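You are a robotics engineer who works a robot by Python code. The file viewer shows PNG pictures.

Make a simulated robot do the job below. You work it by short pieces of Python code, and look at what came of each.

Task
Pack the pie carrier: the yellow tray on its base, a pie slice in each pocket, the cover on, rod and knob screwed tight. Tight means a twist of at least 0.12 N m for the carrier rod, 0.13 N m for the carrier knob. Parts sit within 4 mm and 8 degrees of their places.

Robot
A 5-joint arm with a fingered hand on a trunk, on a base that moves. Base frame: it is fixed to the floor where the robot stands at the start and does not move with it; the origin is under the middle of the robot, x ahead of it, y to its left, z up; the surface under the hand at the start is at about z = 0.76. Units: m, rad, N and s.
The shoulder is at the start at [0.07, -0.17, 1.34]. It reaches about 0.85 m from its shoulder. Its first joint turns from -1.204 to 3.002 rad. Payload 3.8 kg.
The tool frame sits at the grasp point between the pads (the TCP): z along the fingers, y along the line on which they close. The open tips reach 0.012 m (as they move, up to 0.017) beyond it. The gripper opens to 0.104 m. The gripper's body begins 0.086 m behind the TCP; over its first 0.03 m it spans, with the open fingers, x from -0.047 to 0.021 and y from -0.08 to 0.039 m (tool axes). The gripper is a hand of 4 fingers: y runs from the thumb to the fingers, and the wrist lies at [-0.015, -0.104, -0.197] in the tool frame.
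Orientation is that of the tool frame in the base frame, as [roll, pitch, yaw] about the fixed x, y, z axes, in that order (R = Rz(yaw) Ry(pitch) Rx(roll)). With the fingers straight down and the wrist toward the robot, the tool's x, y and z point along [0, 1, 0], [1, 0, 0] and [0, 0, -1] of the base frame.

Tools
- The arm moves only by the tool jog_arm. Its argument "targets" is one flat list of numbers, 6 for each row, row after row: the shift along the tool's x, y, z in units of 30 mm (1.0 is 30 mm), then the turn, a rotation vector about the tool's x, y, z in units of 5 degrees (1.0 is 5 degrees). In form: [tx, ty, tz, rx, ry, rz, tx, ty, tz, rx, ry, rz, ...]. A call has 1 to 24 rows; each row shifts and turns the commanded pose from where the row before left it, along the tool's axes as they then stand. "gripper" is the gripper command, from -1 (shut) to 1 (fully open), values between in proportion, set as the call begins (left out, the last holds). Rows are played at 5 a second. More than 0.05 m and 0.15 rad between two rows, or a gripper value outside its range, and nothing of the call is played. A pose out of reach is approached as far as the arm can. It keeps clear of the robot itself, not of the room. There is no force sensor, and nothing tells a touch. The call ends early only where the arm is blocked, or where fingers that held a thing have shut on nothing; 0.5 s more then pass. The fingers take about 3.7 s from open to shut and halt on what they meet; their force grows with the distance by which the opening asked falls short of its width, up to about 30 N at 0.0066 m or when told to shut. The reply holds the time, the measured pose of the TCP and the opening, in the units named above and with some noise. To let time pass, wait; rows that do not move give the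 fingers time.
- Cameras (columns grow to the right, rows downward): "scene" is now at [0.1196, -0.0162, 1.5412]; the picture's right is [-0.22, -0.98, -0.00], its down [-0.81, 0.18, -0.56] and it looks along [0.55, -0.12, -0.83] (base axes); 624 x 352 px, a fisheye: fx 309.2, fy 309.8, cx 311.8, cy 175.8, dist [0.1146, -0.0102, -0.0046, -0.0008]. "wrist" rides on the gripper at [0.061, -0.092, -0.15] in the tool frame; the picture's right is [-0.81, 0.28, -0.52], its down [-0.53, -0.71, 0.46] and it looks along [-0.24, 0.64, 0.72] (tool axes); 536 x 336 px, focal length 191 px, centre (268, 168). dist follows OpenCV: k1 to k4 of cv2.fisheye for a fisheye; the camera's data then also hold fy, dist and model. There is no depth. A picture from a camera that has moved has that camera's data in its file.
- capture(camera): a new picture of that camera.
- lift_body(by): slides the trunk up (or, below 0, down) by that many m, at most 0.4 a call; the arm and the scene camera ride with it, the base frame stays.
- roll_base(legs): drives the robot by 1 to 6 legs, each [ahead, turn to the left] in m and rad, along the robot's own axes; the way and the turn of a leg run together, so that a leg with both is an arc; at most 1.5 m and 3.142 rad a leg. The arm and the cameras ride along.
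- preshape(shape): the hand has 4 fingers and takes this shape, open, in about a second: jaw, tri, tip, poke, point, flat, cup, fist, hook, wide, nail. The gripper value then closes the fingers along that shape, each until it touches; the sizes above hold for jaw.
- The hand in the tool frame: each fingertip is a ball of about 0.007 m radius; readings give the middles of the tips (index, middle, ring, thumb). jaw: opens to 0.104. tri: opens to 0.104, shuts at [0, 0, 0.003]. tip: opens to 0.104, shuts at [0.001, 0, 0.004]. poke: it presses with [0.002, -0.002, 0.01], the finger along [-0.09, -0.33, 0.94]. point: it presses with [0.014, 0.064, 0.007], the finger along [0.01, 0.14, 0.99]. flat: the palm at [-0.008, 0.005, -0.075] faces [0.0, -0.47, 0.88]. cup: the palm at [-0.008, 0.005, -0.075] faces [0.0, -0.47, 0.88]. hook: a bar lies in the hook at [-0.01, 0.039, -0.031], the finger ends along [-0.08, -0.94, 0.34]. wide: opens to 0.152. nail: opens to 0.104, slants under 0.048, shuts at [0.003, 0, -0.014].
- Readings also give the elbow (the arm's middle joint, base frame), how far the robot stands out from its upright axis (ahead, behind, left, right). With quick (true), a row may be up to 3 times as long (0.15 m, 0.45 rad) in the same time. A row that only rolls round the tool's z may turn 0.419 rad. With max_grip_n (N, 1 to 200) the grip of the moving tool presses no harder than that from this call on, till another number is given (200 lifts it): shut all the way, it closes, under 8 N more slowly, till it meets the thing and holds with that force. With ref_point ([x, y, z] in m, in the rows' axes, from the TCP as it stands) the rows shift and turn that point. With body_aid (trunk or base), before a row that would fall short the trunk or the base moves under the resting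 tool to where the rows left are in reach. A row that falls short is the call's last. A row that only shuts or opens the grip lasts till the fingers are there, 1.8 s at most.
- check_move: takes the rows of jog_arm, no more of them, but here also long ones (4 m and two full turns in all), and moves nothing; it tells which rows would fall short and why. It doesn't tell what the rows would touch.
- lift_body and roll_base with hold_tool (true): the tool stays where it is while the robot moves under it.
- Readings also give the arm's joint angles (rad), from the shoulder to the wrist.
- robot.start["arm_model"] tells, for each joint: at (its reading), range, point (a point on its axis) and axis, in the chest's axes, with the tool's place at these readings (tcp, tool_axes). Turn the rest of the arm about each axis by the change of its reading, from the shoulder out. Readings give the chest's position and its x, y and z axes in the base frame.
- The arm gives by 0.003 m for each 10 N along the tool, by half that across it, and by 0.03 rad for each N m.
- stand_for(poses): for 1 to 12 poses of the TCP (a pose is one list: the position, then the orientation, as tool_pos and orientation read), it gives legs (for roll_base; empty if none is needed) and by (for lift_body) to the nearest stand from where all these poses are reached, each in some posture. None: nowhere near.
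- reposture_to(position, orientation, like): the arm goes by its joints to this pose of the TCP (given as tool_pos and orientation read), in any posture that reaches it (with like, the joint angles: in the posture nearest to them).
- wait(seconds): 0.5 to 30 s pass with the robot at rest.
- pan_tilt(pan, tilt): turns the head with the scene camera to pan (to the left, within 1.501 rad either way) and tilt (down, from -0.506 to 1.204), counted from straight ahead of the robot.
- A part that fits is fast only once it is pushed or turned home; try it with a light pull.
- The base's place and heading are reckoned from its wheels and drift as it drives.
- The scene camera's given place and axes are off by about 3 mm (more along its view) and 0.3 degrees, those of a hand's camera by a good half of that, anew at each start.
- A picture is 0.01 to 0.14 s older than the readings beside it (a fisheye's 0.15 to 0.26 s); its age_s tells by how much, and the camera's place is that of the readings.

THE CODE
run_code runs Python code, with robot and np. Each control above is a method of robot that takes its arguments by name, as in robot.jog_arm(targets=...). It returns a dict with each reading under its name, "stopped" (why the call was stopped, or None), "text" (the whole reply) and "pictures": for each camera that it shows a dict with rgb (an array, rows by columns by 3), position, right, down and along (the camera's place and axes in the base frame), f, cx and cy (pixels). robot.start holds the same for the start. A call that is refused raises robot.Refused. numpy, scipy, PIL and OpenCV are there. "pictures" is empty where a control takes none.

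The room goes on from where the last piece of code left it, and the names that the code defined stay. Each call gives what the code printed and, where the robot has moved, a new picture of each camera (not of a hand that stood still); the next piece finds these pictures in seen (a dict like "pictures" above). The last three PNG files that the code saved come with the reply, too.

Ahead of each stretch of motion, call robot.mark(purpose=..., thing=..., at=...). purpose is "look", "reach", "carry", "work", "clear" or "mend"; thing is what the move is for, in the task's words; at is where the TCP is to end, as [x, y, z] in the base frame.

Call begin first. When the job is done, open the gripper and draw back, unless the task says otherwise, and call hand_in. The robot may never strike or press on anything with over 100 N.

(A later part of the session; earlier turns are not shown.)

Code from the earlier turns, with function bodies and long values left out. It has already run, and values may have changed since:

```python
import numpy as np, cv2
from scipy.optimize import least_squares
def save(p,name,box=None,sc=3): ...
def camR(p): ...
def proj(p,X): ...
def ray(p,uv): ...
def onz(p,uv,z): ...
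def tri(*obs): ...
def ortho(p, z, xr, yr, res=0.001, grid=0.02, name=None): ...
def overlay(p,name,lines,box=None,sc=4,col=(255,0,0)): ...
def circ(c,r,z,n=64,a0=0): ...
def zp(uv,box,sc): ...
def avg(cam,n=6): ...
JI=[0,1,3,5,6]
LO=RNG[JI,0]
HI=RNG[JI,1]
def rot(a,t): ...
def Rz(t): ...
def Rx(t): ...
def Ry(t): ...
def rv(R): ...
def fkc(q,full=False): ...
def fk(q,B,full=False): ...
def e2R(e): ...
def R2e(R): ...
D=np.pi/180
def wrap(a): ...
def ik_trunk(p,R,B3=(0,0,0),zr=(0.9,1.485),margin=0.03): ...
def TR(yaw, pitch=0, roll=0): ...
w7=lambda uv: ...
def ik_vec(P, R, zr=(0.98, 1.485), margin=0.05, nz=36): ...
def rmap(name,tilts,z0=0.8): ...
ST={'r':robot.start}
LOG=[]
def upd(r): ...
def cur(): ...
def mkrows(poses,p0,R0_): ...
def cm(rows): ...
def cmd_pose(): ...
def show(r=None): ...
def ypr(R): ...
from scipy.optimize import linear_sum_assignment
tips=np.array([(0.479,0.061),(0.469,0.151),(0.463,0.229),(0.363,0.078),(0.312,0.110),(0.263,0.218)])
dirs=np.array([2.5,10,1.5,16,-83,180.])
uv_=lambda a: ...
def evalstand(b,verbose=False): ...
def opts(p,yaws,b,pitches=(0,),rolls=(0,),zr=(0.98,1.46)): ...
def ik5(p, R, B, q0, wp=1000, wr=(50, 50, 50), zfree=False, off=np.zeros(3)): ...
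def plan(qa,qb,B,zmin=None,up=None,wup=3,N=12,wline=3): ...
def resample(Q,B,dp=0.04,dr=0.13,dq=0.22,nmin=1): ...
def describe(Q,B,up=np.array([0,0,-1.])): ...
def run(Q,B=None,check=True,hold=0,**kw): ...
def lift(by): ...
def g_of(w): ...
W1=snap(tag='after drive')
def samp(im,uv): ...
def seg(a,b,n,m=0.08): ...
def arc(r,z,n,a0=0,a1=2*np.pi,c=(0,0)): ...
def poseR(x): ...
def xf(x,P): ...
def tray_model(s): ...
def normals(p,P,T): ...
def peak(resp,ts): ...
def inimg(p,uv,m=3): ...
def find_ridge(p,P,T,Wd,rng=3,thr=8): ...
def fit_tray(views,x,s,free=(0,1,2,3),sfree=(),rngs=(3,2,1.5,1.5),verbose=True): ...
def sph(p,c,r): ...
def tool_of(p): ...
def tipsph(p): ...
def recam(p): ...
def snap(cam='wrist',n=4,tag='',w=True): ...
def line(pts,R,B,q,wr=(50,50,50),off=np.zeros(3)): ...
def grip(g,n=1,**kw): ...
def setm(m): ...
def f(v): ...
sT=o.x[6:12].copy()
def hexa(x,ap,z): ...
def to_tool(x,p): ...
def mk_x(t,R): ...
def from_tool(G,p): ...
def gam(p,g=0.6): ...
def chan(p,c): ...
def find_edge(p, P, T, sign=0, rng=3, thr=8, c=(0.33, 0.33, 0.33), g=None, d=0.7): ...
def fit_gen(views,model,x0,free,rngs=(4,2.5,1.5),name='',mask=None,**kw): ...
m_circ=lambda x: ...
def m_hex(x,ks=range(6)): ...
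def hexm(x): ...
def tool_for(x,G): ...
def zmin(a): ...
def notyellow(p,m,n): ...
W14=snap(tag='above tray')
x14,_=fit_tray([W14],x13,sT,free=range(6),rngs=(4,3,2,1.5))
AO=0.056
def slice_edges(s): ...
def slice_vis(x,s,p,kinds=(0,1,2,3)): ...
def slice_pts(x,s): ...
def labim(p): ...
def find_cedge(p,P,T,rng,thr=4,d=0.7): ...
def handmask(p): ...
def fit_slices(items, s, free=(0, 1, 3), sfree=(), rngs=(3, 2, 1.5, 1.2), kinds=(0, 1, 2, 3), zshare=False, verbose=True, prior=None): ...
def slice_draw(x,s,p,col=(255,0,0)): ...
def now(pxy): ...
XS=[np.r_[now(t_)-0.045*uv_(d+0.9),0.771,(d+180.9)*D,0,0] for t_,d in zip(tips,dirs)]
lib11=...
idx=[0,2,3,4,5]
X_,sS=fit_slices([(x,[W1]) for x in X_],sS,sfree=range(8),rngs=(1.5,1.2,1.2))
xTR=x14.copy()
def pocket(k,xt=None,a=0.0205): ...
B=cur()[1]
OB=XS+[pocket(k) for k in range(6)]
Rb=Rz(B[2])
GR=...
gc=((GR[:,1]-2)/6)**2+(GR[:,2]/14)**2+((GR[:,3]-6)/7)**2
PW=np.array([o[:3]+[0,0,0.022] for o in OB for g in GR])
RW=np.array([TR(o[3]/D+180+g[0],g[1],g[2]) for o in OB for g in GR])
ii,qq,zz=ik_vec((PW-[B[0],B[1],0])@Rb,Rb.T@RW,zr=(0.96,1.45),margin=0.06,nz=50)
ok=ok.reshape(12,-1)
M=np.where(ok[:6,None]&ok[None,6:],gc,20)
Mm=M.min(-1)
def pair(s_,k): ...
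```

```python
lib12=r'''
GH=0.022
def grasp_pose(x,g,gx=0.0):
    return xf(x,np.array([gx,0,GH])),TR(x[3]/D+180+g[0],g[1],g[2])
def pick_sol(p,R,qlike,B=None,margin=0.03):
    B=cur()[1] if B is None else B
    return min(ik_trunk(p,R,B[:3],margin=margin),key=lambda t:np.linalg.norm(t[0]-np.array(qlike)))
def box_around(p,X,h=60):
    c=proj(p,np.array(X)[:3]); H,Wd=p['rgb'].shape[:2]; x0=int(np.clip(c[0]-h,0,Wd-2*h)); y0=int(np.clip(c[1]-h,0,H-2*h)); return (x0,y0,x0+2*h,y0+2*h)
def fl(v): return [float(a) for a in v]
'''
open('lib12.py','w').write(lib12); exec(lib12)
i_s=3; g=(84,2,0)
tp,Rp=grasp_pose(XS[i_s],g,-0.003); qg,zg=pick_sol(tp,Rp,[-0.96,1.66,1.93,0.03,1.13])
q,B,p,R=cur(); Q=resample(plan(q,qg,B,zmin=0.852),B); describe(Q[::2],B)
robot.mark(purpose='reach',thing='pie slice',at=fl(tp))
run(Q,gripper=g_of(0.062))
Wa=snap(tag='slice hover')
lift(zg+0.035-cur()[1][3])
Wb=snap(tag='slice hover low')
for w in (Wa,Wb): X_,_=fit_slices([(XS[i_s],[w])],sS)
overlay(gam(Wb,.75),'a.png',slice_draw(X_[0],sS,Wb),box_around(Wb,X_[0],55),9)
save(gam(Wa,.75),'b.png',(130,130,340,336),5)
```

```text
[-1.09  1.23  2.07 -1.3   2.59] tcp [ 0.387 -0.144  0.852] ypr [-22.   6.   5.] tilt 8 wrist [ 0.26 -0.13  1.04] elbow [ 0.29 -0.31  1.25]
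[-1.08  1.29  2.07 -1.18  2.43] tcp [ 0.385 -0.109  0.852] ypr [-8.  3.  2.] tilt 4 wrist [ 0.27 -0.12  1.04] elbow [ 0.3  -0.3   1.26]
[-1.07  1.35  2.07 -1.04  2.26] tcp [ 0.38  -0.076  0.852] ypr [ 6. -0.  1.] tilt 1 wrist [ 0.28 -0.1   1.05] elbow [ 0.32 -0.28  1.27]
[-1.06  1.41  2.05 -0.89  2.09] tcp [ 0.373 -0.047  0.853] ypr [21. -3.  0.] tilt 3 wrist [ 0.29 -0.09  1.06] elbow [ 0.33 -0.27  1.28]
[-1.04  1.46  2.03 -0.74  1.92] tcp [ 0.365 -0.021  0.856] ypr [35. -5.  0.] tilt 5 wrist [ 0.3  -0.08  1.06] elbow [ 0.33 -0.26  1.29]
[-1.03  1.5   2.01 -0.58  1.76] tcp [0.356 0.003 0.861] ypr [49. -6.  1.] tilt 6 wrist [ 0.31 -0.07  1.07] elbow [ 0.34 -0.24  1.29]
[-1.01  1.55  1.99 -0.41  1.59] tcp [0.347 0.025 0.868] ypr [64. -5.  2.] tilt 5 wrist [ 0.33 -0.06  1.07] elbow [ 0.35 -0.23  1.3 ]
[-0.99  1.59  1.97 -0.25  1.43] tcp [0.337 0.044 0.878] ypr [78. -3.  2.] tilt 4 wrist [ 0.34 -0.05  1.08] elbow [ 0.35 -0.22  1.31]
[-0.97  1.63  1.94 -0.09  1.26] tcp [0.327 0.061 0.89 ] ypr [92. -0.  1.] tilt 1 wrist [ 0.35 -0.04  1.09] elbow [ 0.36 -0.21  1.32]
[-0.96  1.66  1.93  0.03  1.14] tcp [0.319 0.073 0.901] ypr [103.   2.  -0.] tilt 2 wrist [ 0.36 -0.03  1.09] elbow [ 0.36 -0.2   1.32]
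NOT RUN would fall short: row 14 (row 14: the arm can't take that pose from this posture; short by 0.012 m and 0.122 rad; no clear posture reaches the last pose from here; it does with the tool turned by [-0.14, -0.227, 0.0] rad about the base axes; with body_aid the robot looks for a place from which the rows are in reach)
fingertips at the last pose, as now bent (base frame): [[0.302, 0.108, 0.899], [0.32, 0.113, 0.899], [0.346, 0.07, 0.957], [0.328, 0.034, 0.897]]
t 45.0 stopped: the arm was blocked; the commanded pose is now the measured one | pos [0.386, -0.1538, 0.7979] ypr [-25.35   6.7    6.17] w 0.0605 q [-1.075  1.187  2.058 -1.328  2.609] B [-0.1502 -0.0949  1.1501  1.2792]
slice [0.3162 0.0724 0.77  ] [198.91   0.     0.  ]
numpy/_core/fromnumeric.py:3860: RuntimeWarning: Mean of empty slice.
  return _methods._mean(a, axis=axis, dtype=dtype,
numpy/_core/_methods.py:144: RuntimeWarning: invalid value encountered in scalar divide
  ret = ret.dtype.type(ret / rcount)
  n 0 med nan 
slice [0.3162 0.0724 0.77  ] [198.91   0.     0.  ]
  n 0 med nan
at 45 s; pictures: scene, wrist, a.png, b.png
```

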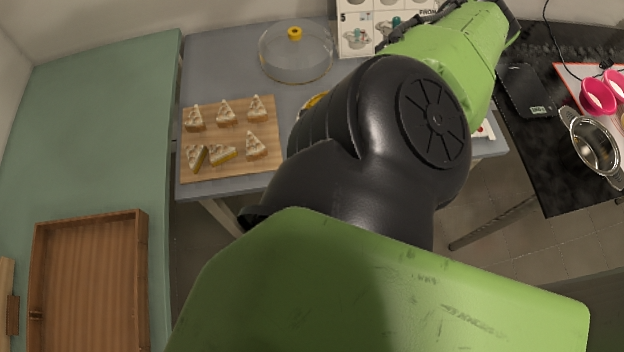

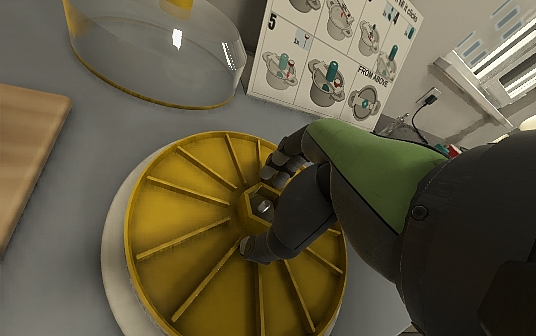

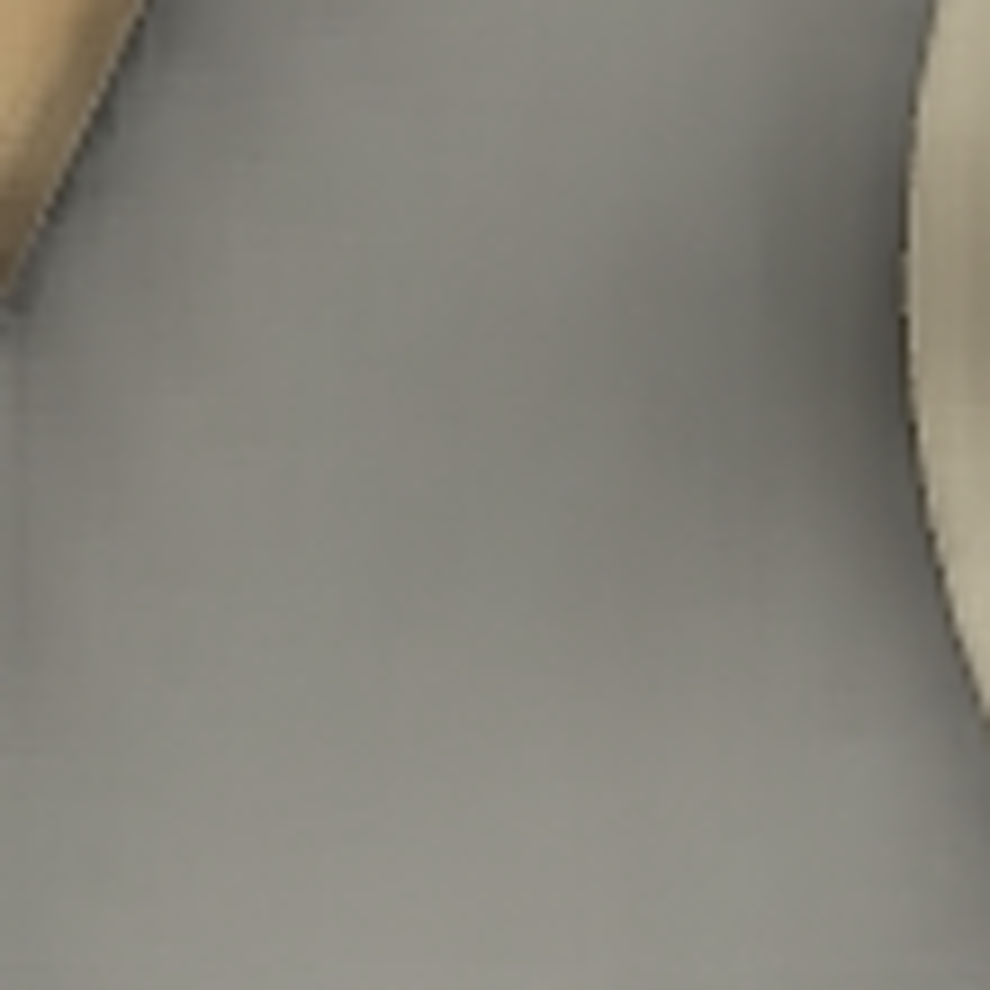

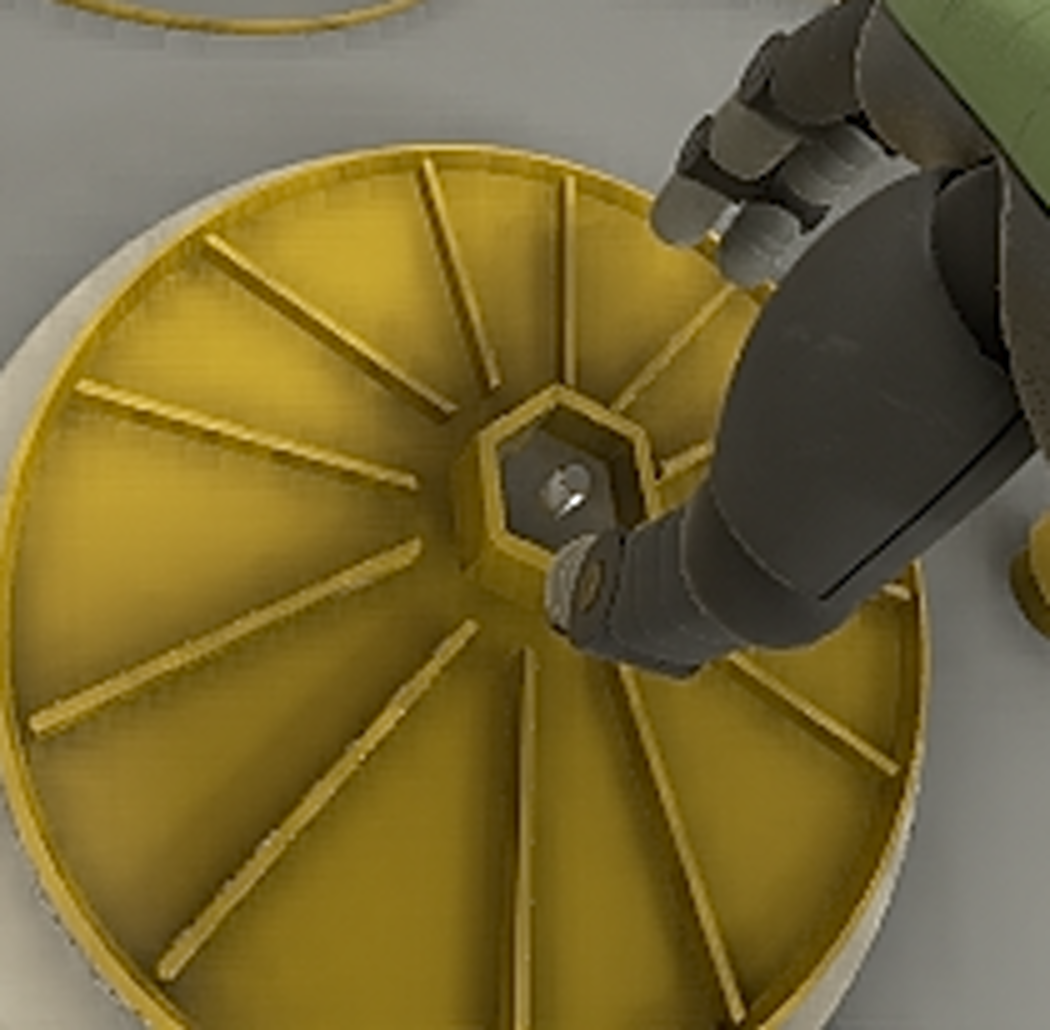

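```python
lib13=r'''
class Halt(Exception): pass
def cmd_pose():
    K='fingertips at the last pose, as now bent (base frame)'; J=[0,1,3]
    g=lambda row: np.array(cm([row])[K])
    a=g([0,0,0,0,0,0]); x=(g([50,0,0,0,0,0])-a).mean(0); y=(g([0,50,0,0,0,0])-a).mean(0)
    M=np.c_[x/1.5,y/1.5,np.cross(x,y)/2.25]; u,_,v=np.linalg.svd(M); R=u@v
    return a[J].mean(0)-R@np.array(ST['r']['fingertips'])[J].mean(0),R
def badrows(rows):
    import re
    t=cm(rows)['text']
    if t.startswith('every'): return [],t
    return [int(v) for v in re.match(r'would fall short: row ([0-9, ]+)',t).group(1).replace(',',' ').split()],t
def run(Q,B=None,hold=0,pre=0,**kw):
    if B is None: B=cur()[1]
    poses=[fk(q,B) for q in Q]; poses=[poses[0]]*pre+poses+[poses[-1]]*hold
    k=int(np.ceil(len(poses)/24)); n=int(np.ceil(len(poses)/k)); pc,Rc=cmd_pose()
    rows=mkrows(poses,pc,Rc)
    for i in range(0,len(poses),n):
        b,t=badrows(rows[i:i+n])
        if b: raise Halt('NOT RUN from row %d: '%i+t)
        r=upd(robot.jog_arm(targets=fl(rows[i:i+n].ravel()),**kw)); kw={}
        if r['stopped']: raise Halt(r['text'])
    show(); q,B2,p,R=cur(); e=p-poses[-1][0]; print('  err mm',(1000*e).round(1),'deg',(rv(R@poses[-1][1].T)/D).round(2))
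    if np.linalg.norm(e)>0.012: raise Halt('far from aim: '+r['text'])
    return r
def lift(by):
    r=upd(robot.lift_body(by=float(by))); show()
    if r['stopped']: raise Halt(r['text'])
    return r
'''
open('lib13.py','w').write(lib13); exec(lib13)
robot.mark(purpose='mend',thing='yellow tray',at=[0.386,-0.154,0.853])
lift(0.055)
Wa=snap(tag='above tray again')
x15,_=fit_tray([Wa],x14,sT,free=range(6),rngs=(4,3,2,1.5))
xb=fit_gen([Wa],m_circ,[0.387,-0.152,0.77,0.1196],(0,1),name='outer',rngs=(3,2,1.5),sign=1,thr=25,mask=notyellow)
q,B,p,R=cur(); Q=resample(plan(q,qg,B,zmin=0.85),B); pc,Rc=cmd_pose(); print(pc-p)
for dz in(-0.003,-0.002,-0.001,0,0.001,0.002,0.003):
    print(dz,badrows(mkrows([fk(q_,B+[0,0,0,dz]) for q_ in Q],pc,Rc))[0])
for l in LOG[::3]:
    c=l['chest position']; ax=np.array(l['chest axes']); pp,RR=fkc(np.array(l['joint angles'])[JI]); print(((np.array(l['tool_pos'])-ax.T@pp-c)*1000).round(1),(rv(e2R(l['orientation'])@(ax.T@RR).T)/D).round(2),ax[2])
```

```text
t 46.7 stopped: None | pos [0.3876, -0.1524, 0.8515] ypr [-25.41   6.7    6.17] w 0.0603 q [-1.072  1.185  2.056 -1.33   2.606] B [-0.1498 -0.096   1.1502  1.3318]
tray [ 0.3879 -0.1522  0.8018] yaw,tilt [-25.26  -0.06  -0.03] n 181 med 0.098 
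outer [ 0.3874 -0.1522  0.77    0.1196] n 30 med 0.109
[-0.001   0.0003 -0.0005]
-0.003 []
-0.002 []
-0.001 []
0 []
0.001 []
0.002 [16]
0.003 [12, 16]
[ 0.2  0.  -0.2] [-0.01 -0.03  0.01] [ 0.     -0.0003  1.    ]
[-0.8  0.4  0.1] [0.   0.04 0.03] [ 0.0002 -0.0002  1.    ]
[-0.9  0.4 -0.4] [-0.01  0.11 -0.07] [0.0003 0.     1.    ]
[ 0.3 -1.2 -1. ] [-0.1   0.01 -0.16] [0.0011 0.0001 1.    ]
[ 0.9  0.2 -1. ] [-0.04  0.08  0.03] [ 0.0002 -0.0001  1.    ]
[ 0.3 -0.7 -0.4] [0.01 0.07 0.  ] [-0.0005 -0.0005  1.    ]
[ 0.1 -2.4 -0.2] [-0.12 -0.   -0.09] [0.0011 0.0002 1.    ]
[ 0.4  0.4 -0.4] [-0.02  0.07  0.05] [ 0.0003 -0.0001  1.    ]
[ 0.2 -1.  -0.8] [ 0.01 -0.15 -0.04] [ 0.0003 -0.0001  1.    ]
[1.2 1.5 0. ] [0.06 0.03 0.01] [0.0004 0.0002 1.    ]
[ 0.3 -1.9 -0.3] [-0.08 -0.02 -0.04] [-0.0003 -0.0002  1.    ]
[1.6 0.6 1.2] [-0.09 -0.01  0.13] [ 0.0003 -0.0002  1.    ]
at 47 s; pictures: scene, wrist
```

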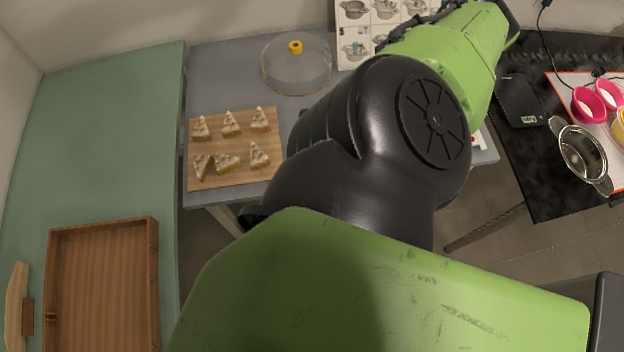

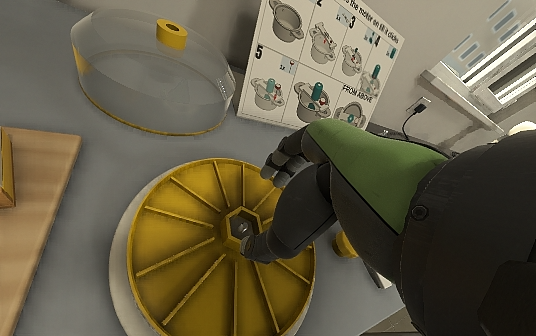

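```python
lib13=lib13.replace('''        b,t=badrows(rows[i:i+n])
        if b: raise''','''        b,t=badrows(rows[i:i+n])
        for d_ in ([0,0,-1],[0,0,1],[0,1,0],[0,-1,0],[1,0,0],[-1,0,0],[0,0,-2],[0,0,2],[0,2,0],[0,-2,0]):
            if not b: break
            for j in b: adj[i+j-1]=np.array(d_)*0.001
            rows=mkrows([(a+d,R_) for (a,R_),d in zip(poses,adj)],pc,Rc); print('  nudged',b,d_); b,t=badrows(rows[i:i+n])
        if b: raise''').replace("    rows=mkrows(poses,pc,Rc)\n","    rows=mkrows(poses,pc,Rc); adj=np.zeros((len(poses),3))\n")
open('lib13.py','w').write(lib13); exec(lib13)
robot.mark(purpose='reach',thing='pie slice',at=fl(tp))
run(Q,gripper=g_of(0.062))
Wa=snap(tag='slice hover')
X_,_=fit_slices([(XS[i_s],[Wa])],sS)
overlay(gam(Wa,.75),'a.png',sum([slice_draw(x,sS,Wa) for x in XS],[]),(90,110,340,336),5)
```

```text
t 51.5 stopped: None | pos [0.3176, 0.0727, 0.9028] ypr [103.03   1.81   0.29] w 0.0608 q [-0.962  1.67   1.923  0.04   1.147] B [-0.1504 -0.0964  1.1501  1.3312]
  err mm [-0.5 -0.4  0.7] deg [-0.25  0.26  0.13]
slice [0.3145 0.0727 0.77  ] [198.61   0.     0.  ]
  n 63 med 0.256
at 52 s; pictures: scene, wrist, a.png
```

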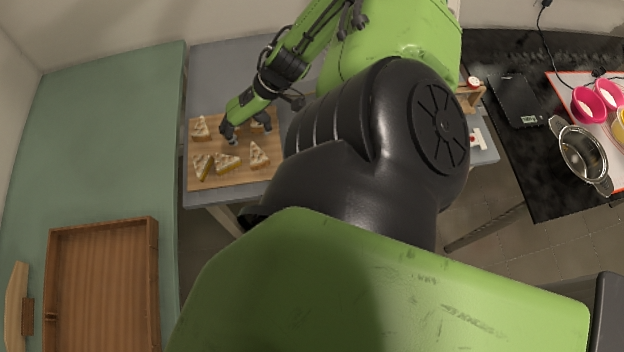

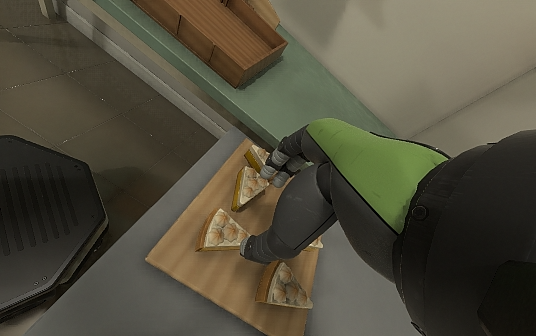

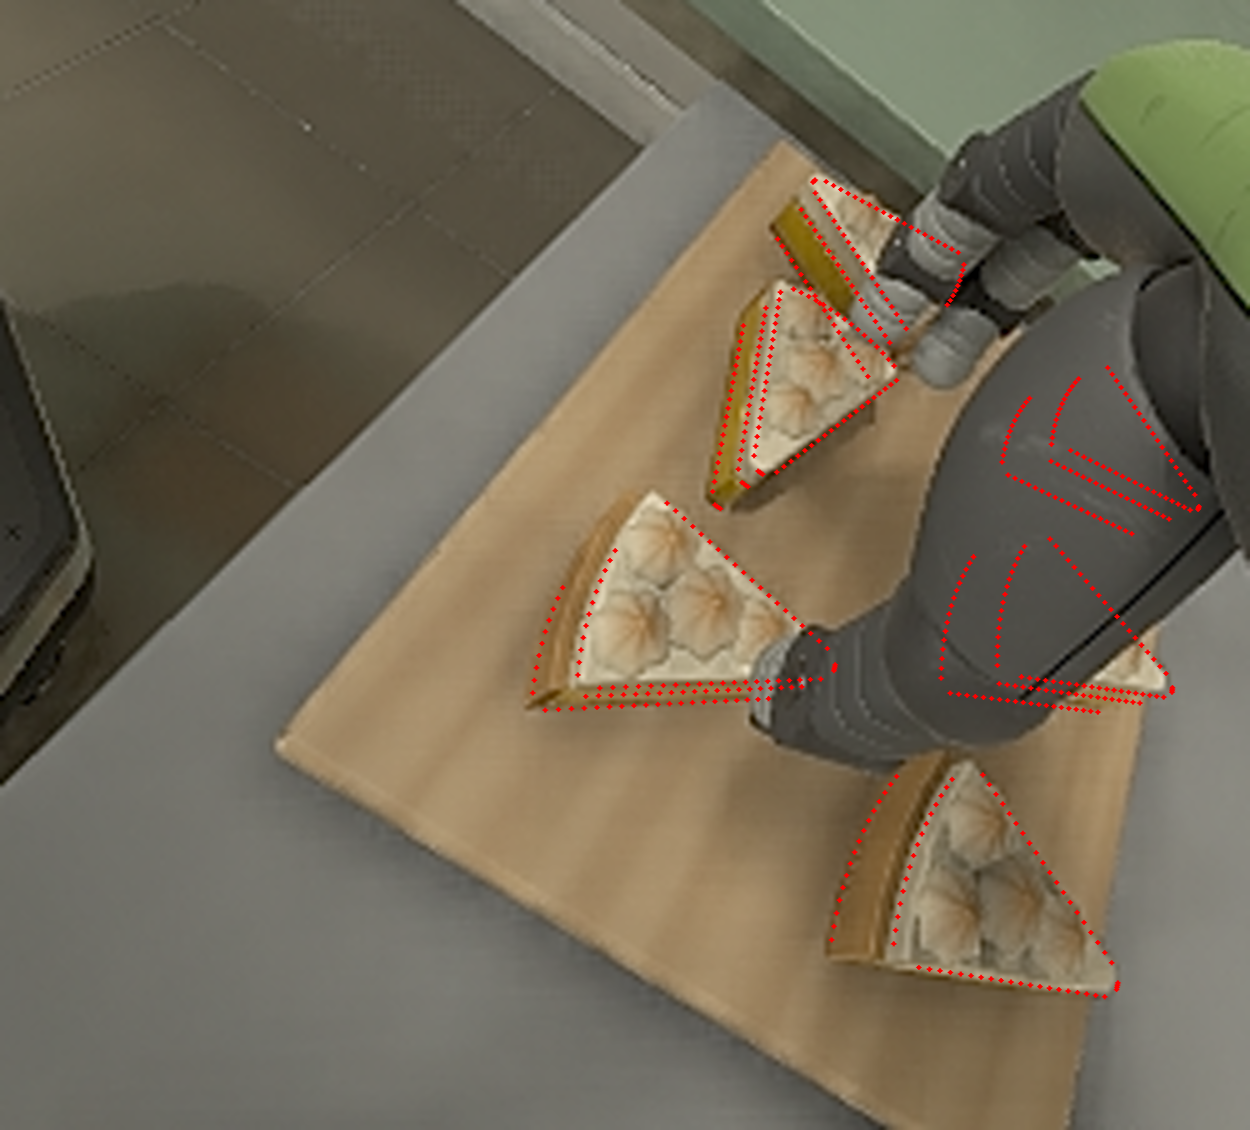

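```python
X_,sS=fit_slices([(XS[0],[W1,Wa]),(XS[3],[W1]),(X_[0],[Wa]),(XS[4],[W1,Wa]),(XS[5],[W1])],np.r_[sS[:4],0.023,sS[5:7],0.0005],sfree=range(8),rngs=(1.5,1.2,1.2))
XS[0],XS[3],XS[4],XS[5]=X_[0],X_[2],X_[3],X_[4]
tp,Rp=grasp_pose(XS[i_s],g,-0.005); tp=tp-0.001*Rp[:,1]; q,B,p,R=cur(); print(tp,p)
qg,zg=pick_sol(tp,Rp,q); print(zg)
lift(0.828-p[2])
Wb=snap(tag='slice hover low')
X_,_=fit_slices([(XS[i_s],[Wb])],sS); fit_slices([(XS[i_s],[Wb])],sS,free=(0,1,2,3))
overlay(gam(Wb,.75),'a.png',slice_draw(X_[0],sS,Wb)+slice_draw(XS[4],sS,Wb),box_around(Wb,X_[0]+[0,0.02,0.02,0,0,0],60),9)
```

```text
slice [0.4265 0.0687 0.77  ] [183.69   0.     0.  ]
slice [0.3137 0.0718 0.77  ] [198.67   0.     0.  ]
slice [0.3124 0.0712 0.77  ] [198.3   0.    0. ]
slice [0.3058 0.1697 0.77  ] [96.64  0.    0.  ]
slice [0.3126 0.2275 0.77  ] [361.14   0.     0.  ]
  n 493 med 0.236 [ 0.3508  0.0056  0.0774  0.073   0.0227  0.0344  0.0254 -0.0009]
[0.3173 0.0718 0.792 ] [0.3176 0.0727 0.9027]
1.2229379479503513
t 53.4 stopped: None | pos [0.3183, 0.074, 0.8273] ypr [102.97   1.92   0.29] w 0.0608 q [-0.962  1.667  1.923  0.038  1.147] B [-0.1493 -0.0956  1.1501  1.2575]
slice [0.3134 0.0723 0.77  ] [197.85   0.     0.  ]
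  n 56 med 0.161 
slice [0.3135 0.0728 0.7688] [198.12   0.     0.  ]
  n 56 med 0.108
at 54 s; pictures: scene, wrist, a.png
```

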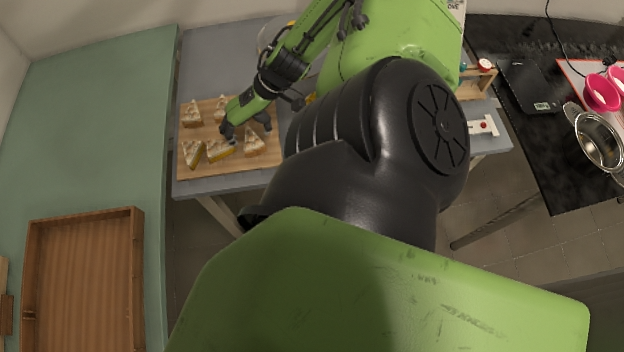

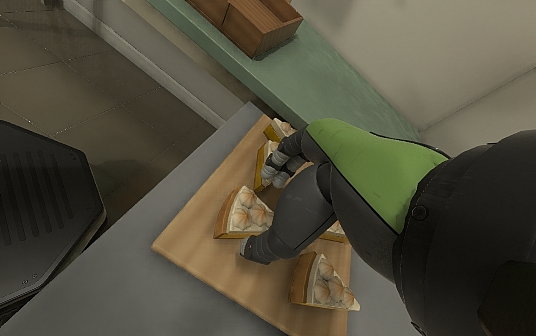

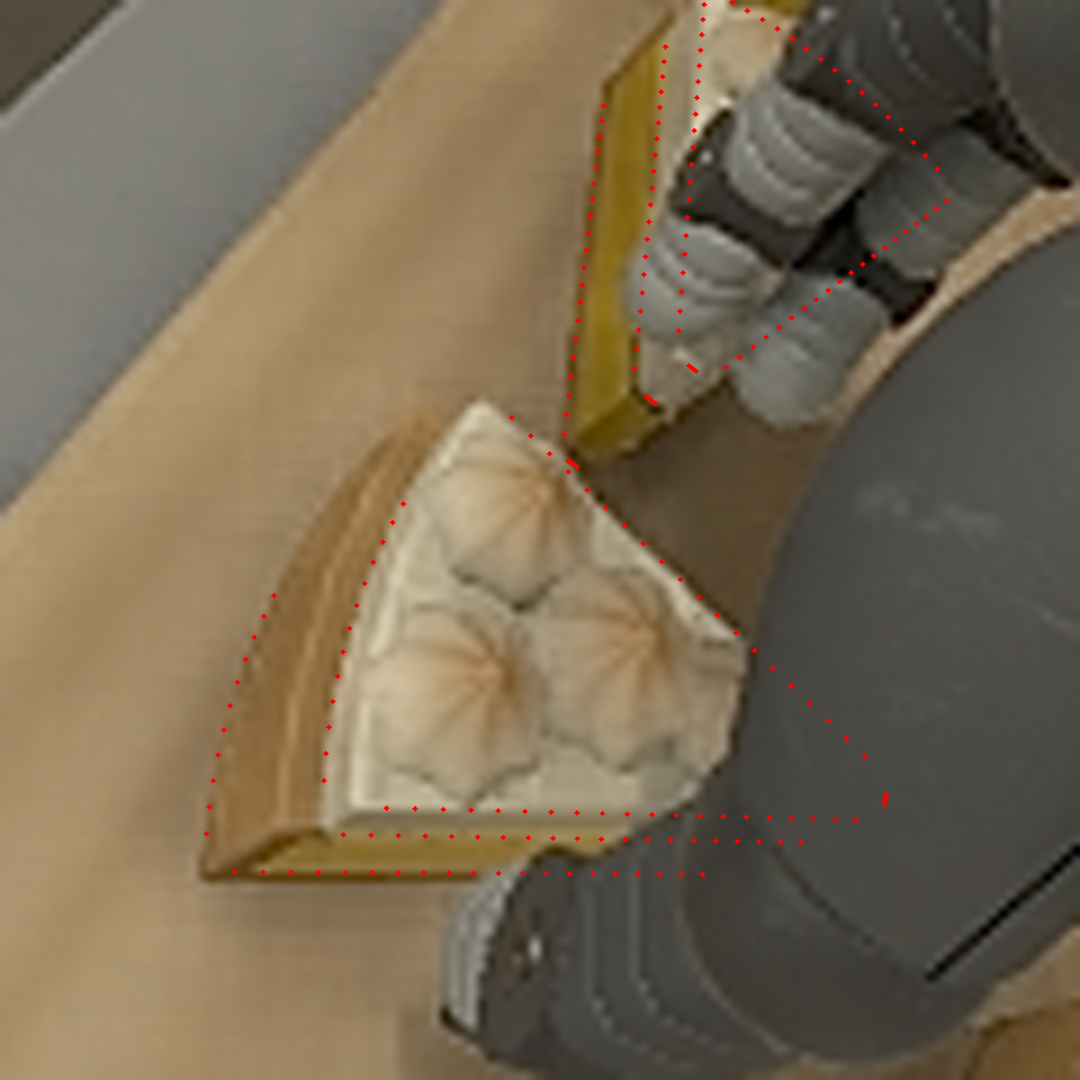

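```python
lib14=r'''
def nudge(dxy,Rt=None,wr=(50,50,80),dz=0,**kw):
    # shift the commanded pose by a measured error; height is left to the trunk
    q,B,p,R=cur(); pc,Rc=cmd_pose(); pt=pc+np.r_[dxy[:2],dz]; Rn=Rc if Rt is None else Rt@R.T@Rc
    def f(x):
        pp,RR=fk(x,B); return np.r_[np.array([1000,1000,kw.get('wz',100)])*(pp-pt),np.array(wr)*rv(RR@Rn.T)]
    qn=least_squares(f,np.clip(q,LO+.021,HI-.021),bounds=(LO+.02,HI-.02)).x; kw.pop('wz',None)
    pn,RR=fk(qn,B); print('  nudge by',(1000*(pn-pc)).round(1),'rot err',(rv(RR@Rn.T)/D).round(2))
    if np.linalg.norm(pn-pc)>0.03: raise Halt('big nudge')
    return run(resample(np.linspace(q,qn,3),B,dp=0.012,dr=0.06),**kw)
def pocket(k,xt=None,rc=0.1026):
    xt=xTR if xt is None else xt; an=xt[3]+k*60*D
    return np.r_[xt[:2]+(rc-sS[2]+AO)*np.array([np.cos(an),np.sin(an)]),xt[2]-0.0203,wrap(an),0,0]
'''
open('lib14.py','w').write(lib14); exec(lib14)
XS[i_s]=X_[0]
tp,Rp=grasp_pose(XS[i_s],g,-0.008); tp=tp-0.001*Rp[:,1]; q,B,p,R=cur(); print(tp-p)
nudge(tp-p,Rp,gripper=g_of(0.051))
lift(tp[2]-cur()[2][2])
Wc=snap(tag='slice pregrasp'); print(ST['r']['fingertips'])
(xc,),_=fit_slices([(XS[i_s],[Wc])],sS); print(to_tool(xc,Wc)[0])
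overlay(gam(Wc,.75),'a.png',slice_draw(xc,sS,Wc)+slice_draw(XS[4],sS,Wc),(205,130,325,260),8)
```

```text
[ 0.0027  0.     -0.0349]
  nudge by [ 2.7  0.  -0.2] rot err [-0.  0.  0.]
t 54.6 stopped: None | pos [0.3215, 0.0729, 0.8271] ypr [101.91   2.15  -0.34] w 0.0544 q [-0.953  1.651  1.927  0.021  1.141] B [-0.1488 -0.0954  1.1501  1.2575]
  err mm [ 0.2 -0.9 -0.3] deg [-0.01 -0.06  0.08]
t 55.6 stopped: None | pos [0.3202, 0.0738, 0.7921] ypr [101.91   2.15  -0.34] w 0.051 q [-0.953  1.651  1.927  0.021  1.141] B [-0.1496 -0.0959  1.1501  1.2227]
[[0.0088, 0.0321, 0.0041], [-0.0087, 0.033, 0.0034], [-0.0258, -0.0072, -0.0549], [0.0006, -0.0332, 0.0035]]
slice [0.313  0.0714 0.77  ] [198.02   0.     0.  ]
  n 43 med 0.224 
[ 0.0077 -0.0014  0.0217]
at 56 s; pictures: scene, wrist, a.png
```

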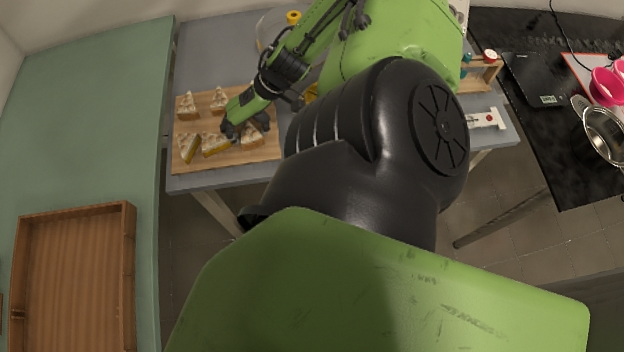

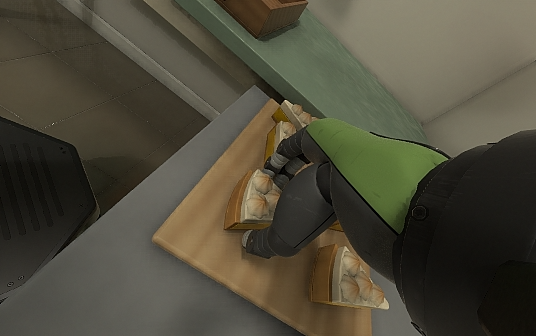

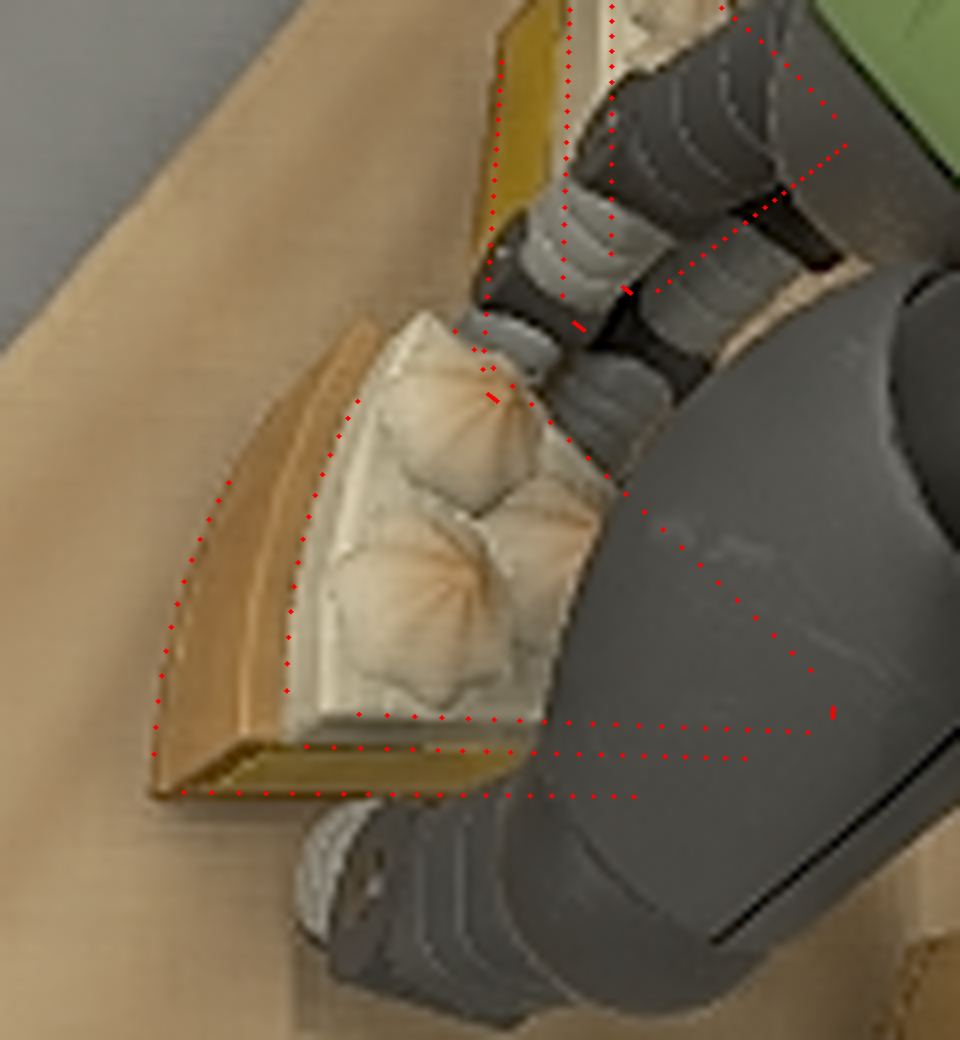

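```python
grip(-1,max_grip_n=8)
Wd=snap(tag='slice gripped'); show(); print(ST['r']['fingertips'])
(xd,),_=fit_slices([(xc,[Wd])],sS,rngs=(4,3,2,1.5)); print(to_tool(xd,Wd)[0])
overlay(gam(Wd,.75),'a.png',slice_draw(xd,sS,Wd)+tipsph(Wd),(205,130,325,260),8)
```

```text
t 57.9 stopped: None | pos [0.3204, 0.0735, 0.7917] ypr [101.91   2.15  -0.34] w 0.0358 q [-0.953  1.651  1.927  0.021  1.141] B [-0.1493 -0.0959  1.1501  1.2227]
  tips [[0.0096, 0.0252, 0.0047], [-0.0093, 0.0196, 0.0033], [-0.0247, -0.007, -0.0598], [0.0001, -0.027, 0.0031]]
t 58.4 stopped: None | pos [0.3204, 0.0734, 0.7916] ypr [101.91   2.15  -0.34] w 0.0334 q [-0.953  1.651  1.927  0.021  1.141] B [-0.1493 -0.0959  1.1501  1.2227]
[[0.0096, 0.0252, 0.0047], [-0.0076, 0.0194, 0.0045], [-0.0253, -0.0052, -0.0636], [0.0001, -0.027, 0.0031]]
slice [0.3122 0.0703 0.77  ] [196.24   0.     0.  ]
  n 39 med 0.204 
[ 0.0088 -0.0022  0.0215]
at 58 s; pictures: scene, wrist, a.png
```

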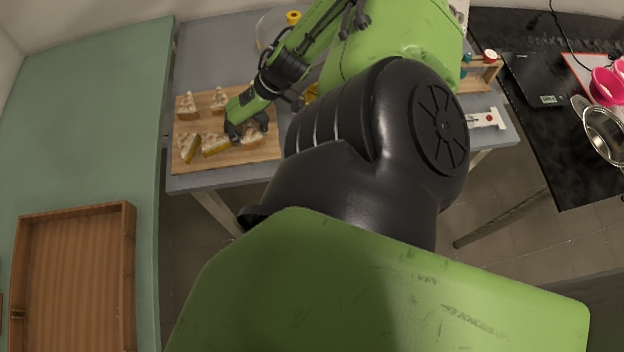

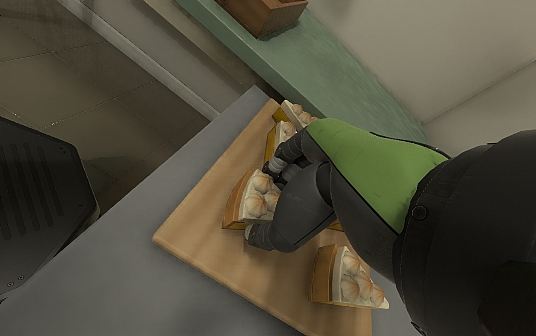

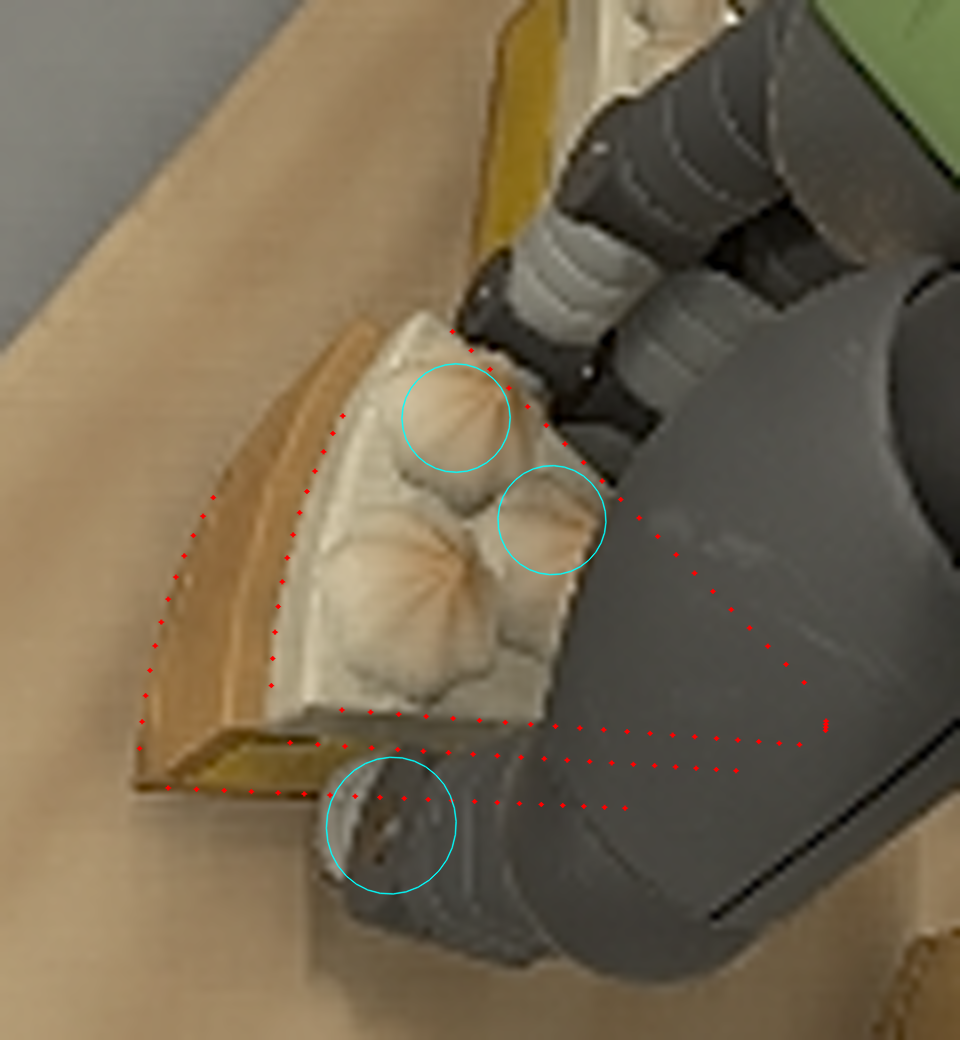

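```python
Gs=to_tool(xd,Wd); k_p=2
q,B,p,R=cur(); tp,Rp=tool_for(pocket(k_p),Gs); print(tp,ypr(Rp),ik_trunk(tp,Rp,B[:3]))
qp,zpl=pick_sol(tp,Rp,[-0.84,1.04,2.02,-1.18,1.98]); B2=B.copy(); B2[3]=zpl+0.04
up=Gs[1][:,2]
def zminf(tp,h0=0.04,h1=0.068): return lambda a: tp[2]+h0+(h1-h0)*np.clip(np.hypot(*(a-tp)[:2])/0.03,0,1)
Qc=resample(plan(q,qp,B2,zmin=zminf(tp),up=up,wup=4),B2); describe(Qc[::2],B2,up)
robot.mark(purpose='carry',thing='pie slice',at=fl(tp))
lift(B2[3]-B[3])
We=snap(tag='slice lifted',w=False); print(ST['r']['fingertips'])
PR=np.array([0.003,0.003,0.001,3*D,2*D,2*D])
print(from_tool(Gs,We)); (xe,),_=fit_slices([(from_tool(Gs,We),[We])],sS,free=range(6),prior=PR); print(to_tool(xe,We)[0])
overlay(gam(We,.75),'a.png',slice_draw(from_tool(Gs,We),sS,We),(205,150,305,260),6)
```

```text
[ 0.3831 -0.0794  0.803 ] [ 0.175   2.1539 -0.344 ] [(array([-0.8828,  1.0983,  2.0309, -1.1659,  2.0226]), 1.2951366450393569)]
[-0.94  1.63  1.94 -0.03  1.17] tcp [0.325 0.074 0.904] ypr [98.  2. -0.] tilt 0 wrist [ 0.35 -0.03  1.1 ] elbow [ 0.36 -0.21  1.32]
[-0.91  1.56  1.98 -0.22  1.31] tcp [0.339 0.072 0.9  ] ypr [84.  2. -0.] tilt 0 wrist [ 0.34 -0.04  1.09] elbow [ 0.35 -0.23  1.31]
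[-0.89  1.49  2.01 -0.41  1.44] tcp [0.353 0.065 0.897] ypr [69.  2. -0.] tilt 0 wrist [ 0.33 -0.04  1.09] elbow [ 0.34 -0.24  1.3 ]
[-0.88  1.43  2.05 -0.61  1.58] tcp [0.365 0.051 0.894] ypr [55.  2. -0.] tilt 0 wrist [ 0.31 -0.05  1.09] elbow [ 0.33 -0.25  1.28]
[-0.89  1.38  2.09 -0.8   1.73] tcp [0.374 0.028 0.889] ypr [40.  2. -0.] tilt 0 wrist [ 0.3  -0.05  1.08] elbow [ 0.33 -0.27  1.27]
[-0.9   1.31  2.11 -0.98  1.87] tcp [ 0.379 -0.004  0.881] ypr [26.  2. -0.] tilt 0 wrist [ 0.28 -0.06  1.07] elbow [ 0.31 -0.28  1.26]
[-0.91  1.22  2.09 -1.12  1.98] tcp [ 0.382 -0.046  0.867] ypr [11.  3. -1.] tilt 1 wrist [ 0.27 -0.08  1.06] elbow [ 0.29 -0.3   1.24]
[-0.88  1.1   2.03 -1.17  2.02] tcp [ 0.383 -0.08   0.843] ypr [ 0.  2. -0.] tilt 0 wrist [ 0.27 -0.09  1.04] elbow [ 0.27 -0.32  1.21]
t 60.2 stopped: None | pos [0.3216, 0.0732, 0.9051] ypr [101.85   2.33  -0.29] w 0.0336 q [-0.955  1.648  1.923  0.024  1.138] B [-0.1492 -0.0952  1.1501  1.3354]
[[0.0081, 0.0245, 0.0036], [-0.0089, 0.0187, 0.0034], [-0.0255, -0.0037, -0.0662], [0.0001, -0.027, 0.0031]]
[ 0.3133  0.0701  0.8835 -2.8591  0.0027  0.0016]
slice [0.3135 0.0694 0.8837] [-164.13   -0.67    0.1 ]
  n 35 med 0.202 
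[ 0.0089 -0.003   0.0213]
at 60 s; pictures: scene, wrist, a.png
```

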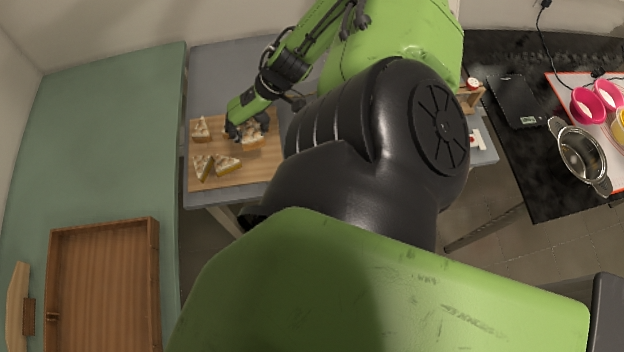

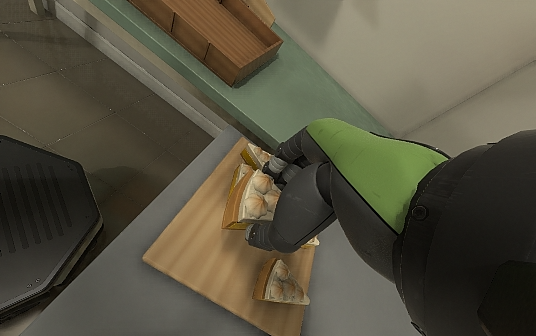

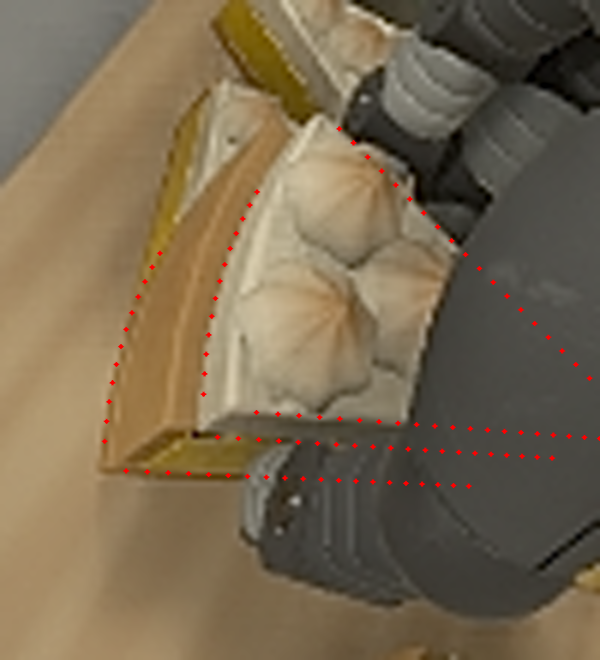

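```python
lib15=r'''
def rel(x,k,xt):
    t=pocket(k,xt); d=Rz(t[3]).T@(x[:3]-t[:3]); print('  to pocket: radial %.1f, side %.1f, up %.1f mm, yaw %.1f deg, tilt'%(*(d*1000),wrap(x[3]-t[3])/D),(x[4:]/D).round(1)); return t
def tray_draw(xt,col=(0,255,0)): return [(P_[None],col) for P_ in xf(xt,tray_model(sT)[0])]
def look_place(G,k,tag,name='a.png'):
    W=snap(tag=tag); print('  w',ST['r']['width'],ST['r']['fingertips'])
    xt,_=fit_tray([W],xTR,sT,free=(0,1,2,3),rngs=(3,2,1.5,1.2))
    x0=from_tool(G,W); (x,),_=fit_slices([(x0,[W])],sS,free=range(6),prior=PR,rngs=(2.5,1.5,1.2))
    rel(x0,k,xt); rel(x,k,xt)
    overlay(gam(W,.75),name,slice_draw(x,sS,W)+tray_draw(xt),(150,110,380,330),5)
    return W,x,xt
'''
open('lib15.py','w').write(lib15); exec(lib15)
run(Qc)
Wf,xs_,xt_=look_place(to_tool(xe,We),k_p,'over pocket')
```

```text
t 63.7 stopped: None | pos [0.3831, -0.0791, 0.8437] ypr [ 0.2   2.21 -0.34] w 0.0333 q [-0.887  1.103  2.032 -1.168  2.028] B [-0.1499 -0.0959  1.1501  1.3352]
  err mm [-0.3 -0.3  0.2] deg [ 0.01 -0.04  0.02]
  w 0.0337 [[0.0081, 0.0245, 0.0036], [-0.0085, 0.0193, 0.0035], [-0.0255, -0.0037, -0.0662], [0.0, -0.0254, 0.0029]]
tray [ 0.3865 -0.1521  0.8013] yaw,tilt [-25.41   0.     0.  ] n 119 med 0.07 
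slice [ 0.381  -0.071   0.8225] [94.56 -0.29  1.18]
  n 31 med 0.218 
  to pocket: radial 0.5, side -1.1, up 41.2 mm, yaw -0.4 deg, tilt [0.2 0.7]
  to pocket: radial 0.1, side -1.1, up 41.5 mm, yaw -0.0 deg, tilt [-0.3  1.2]
at 64 s; pictures: scene, wrist, a.png
```

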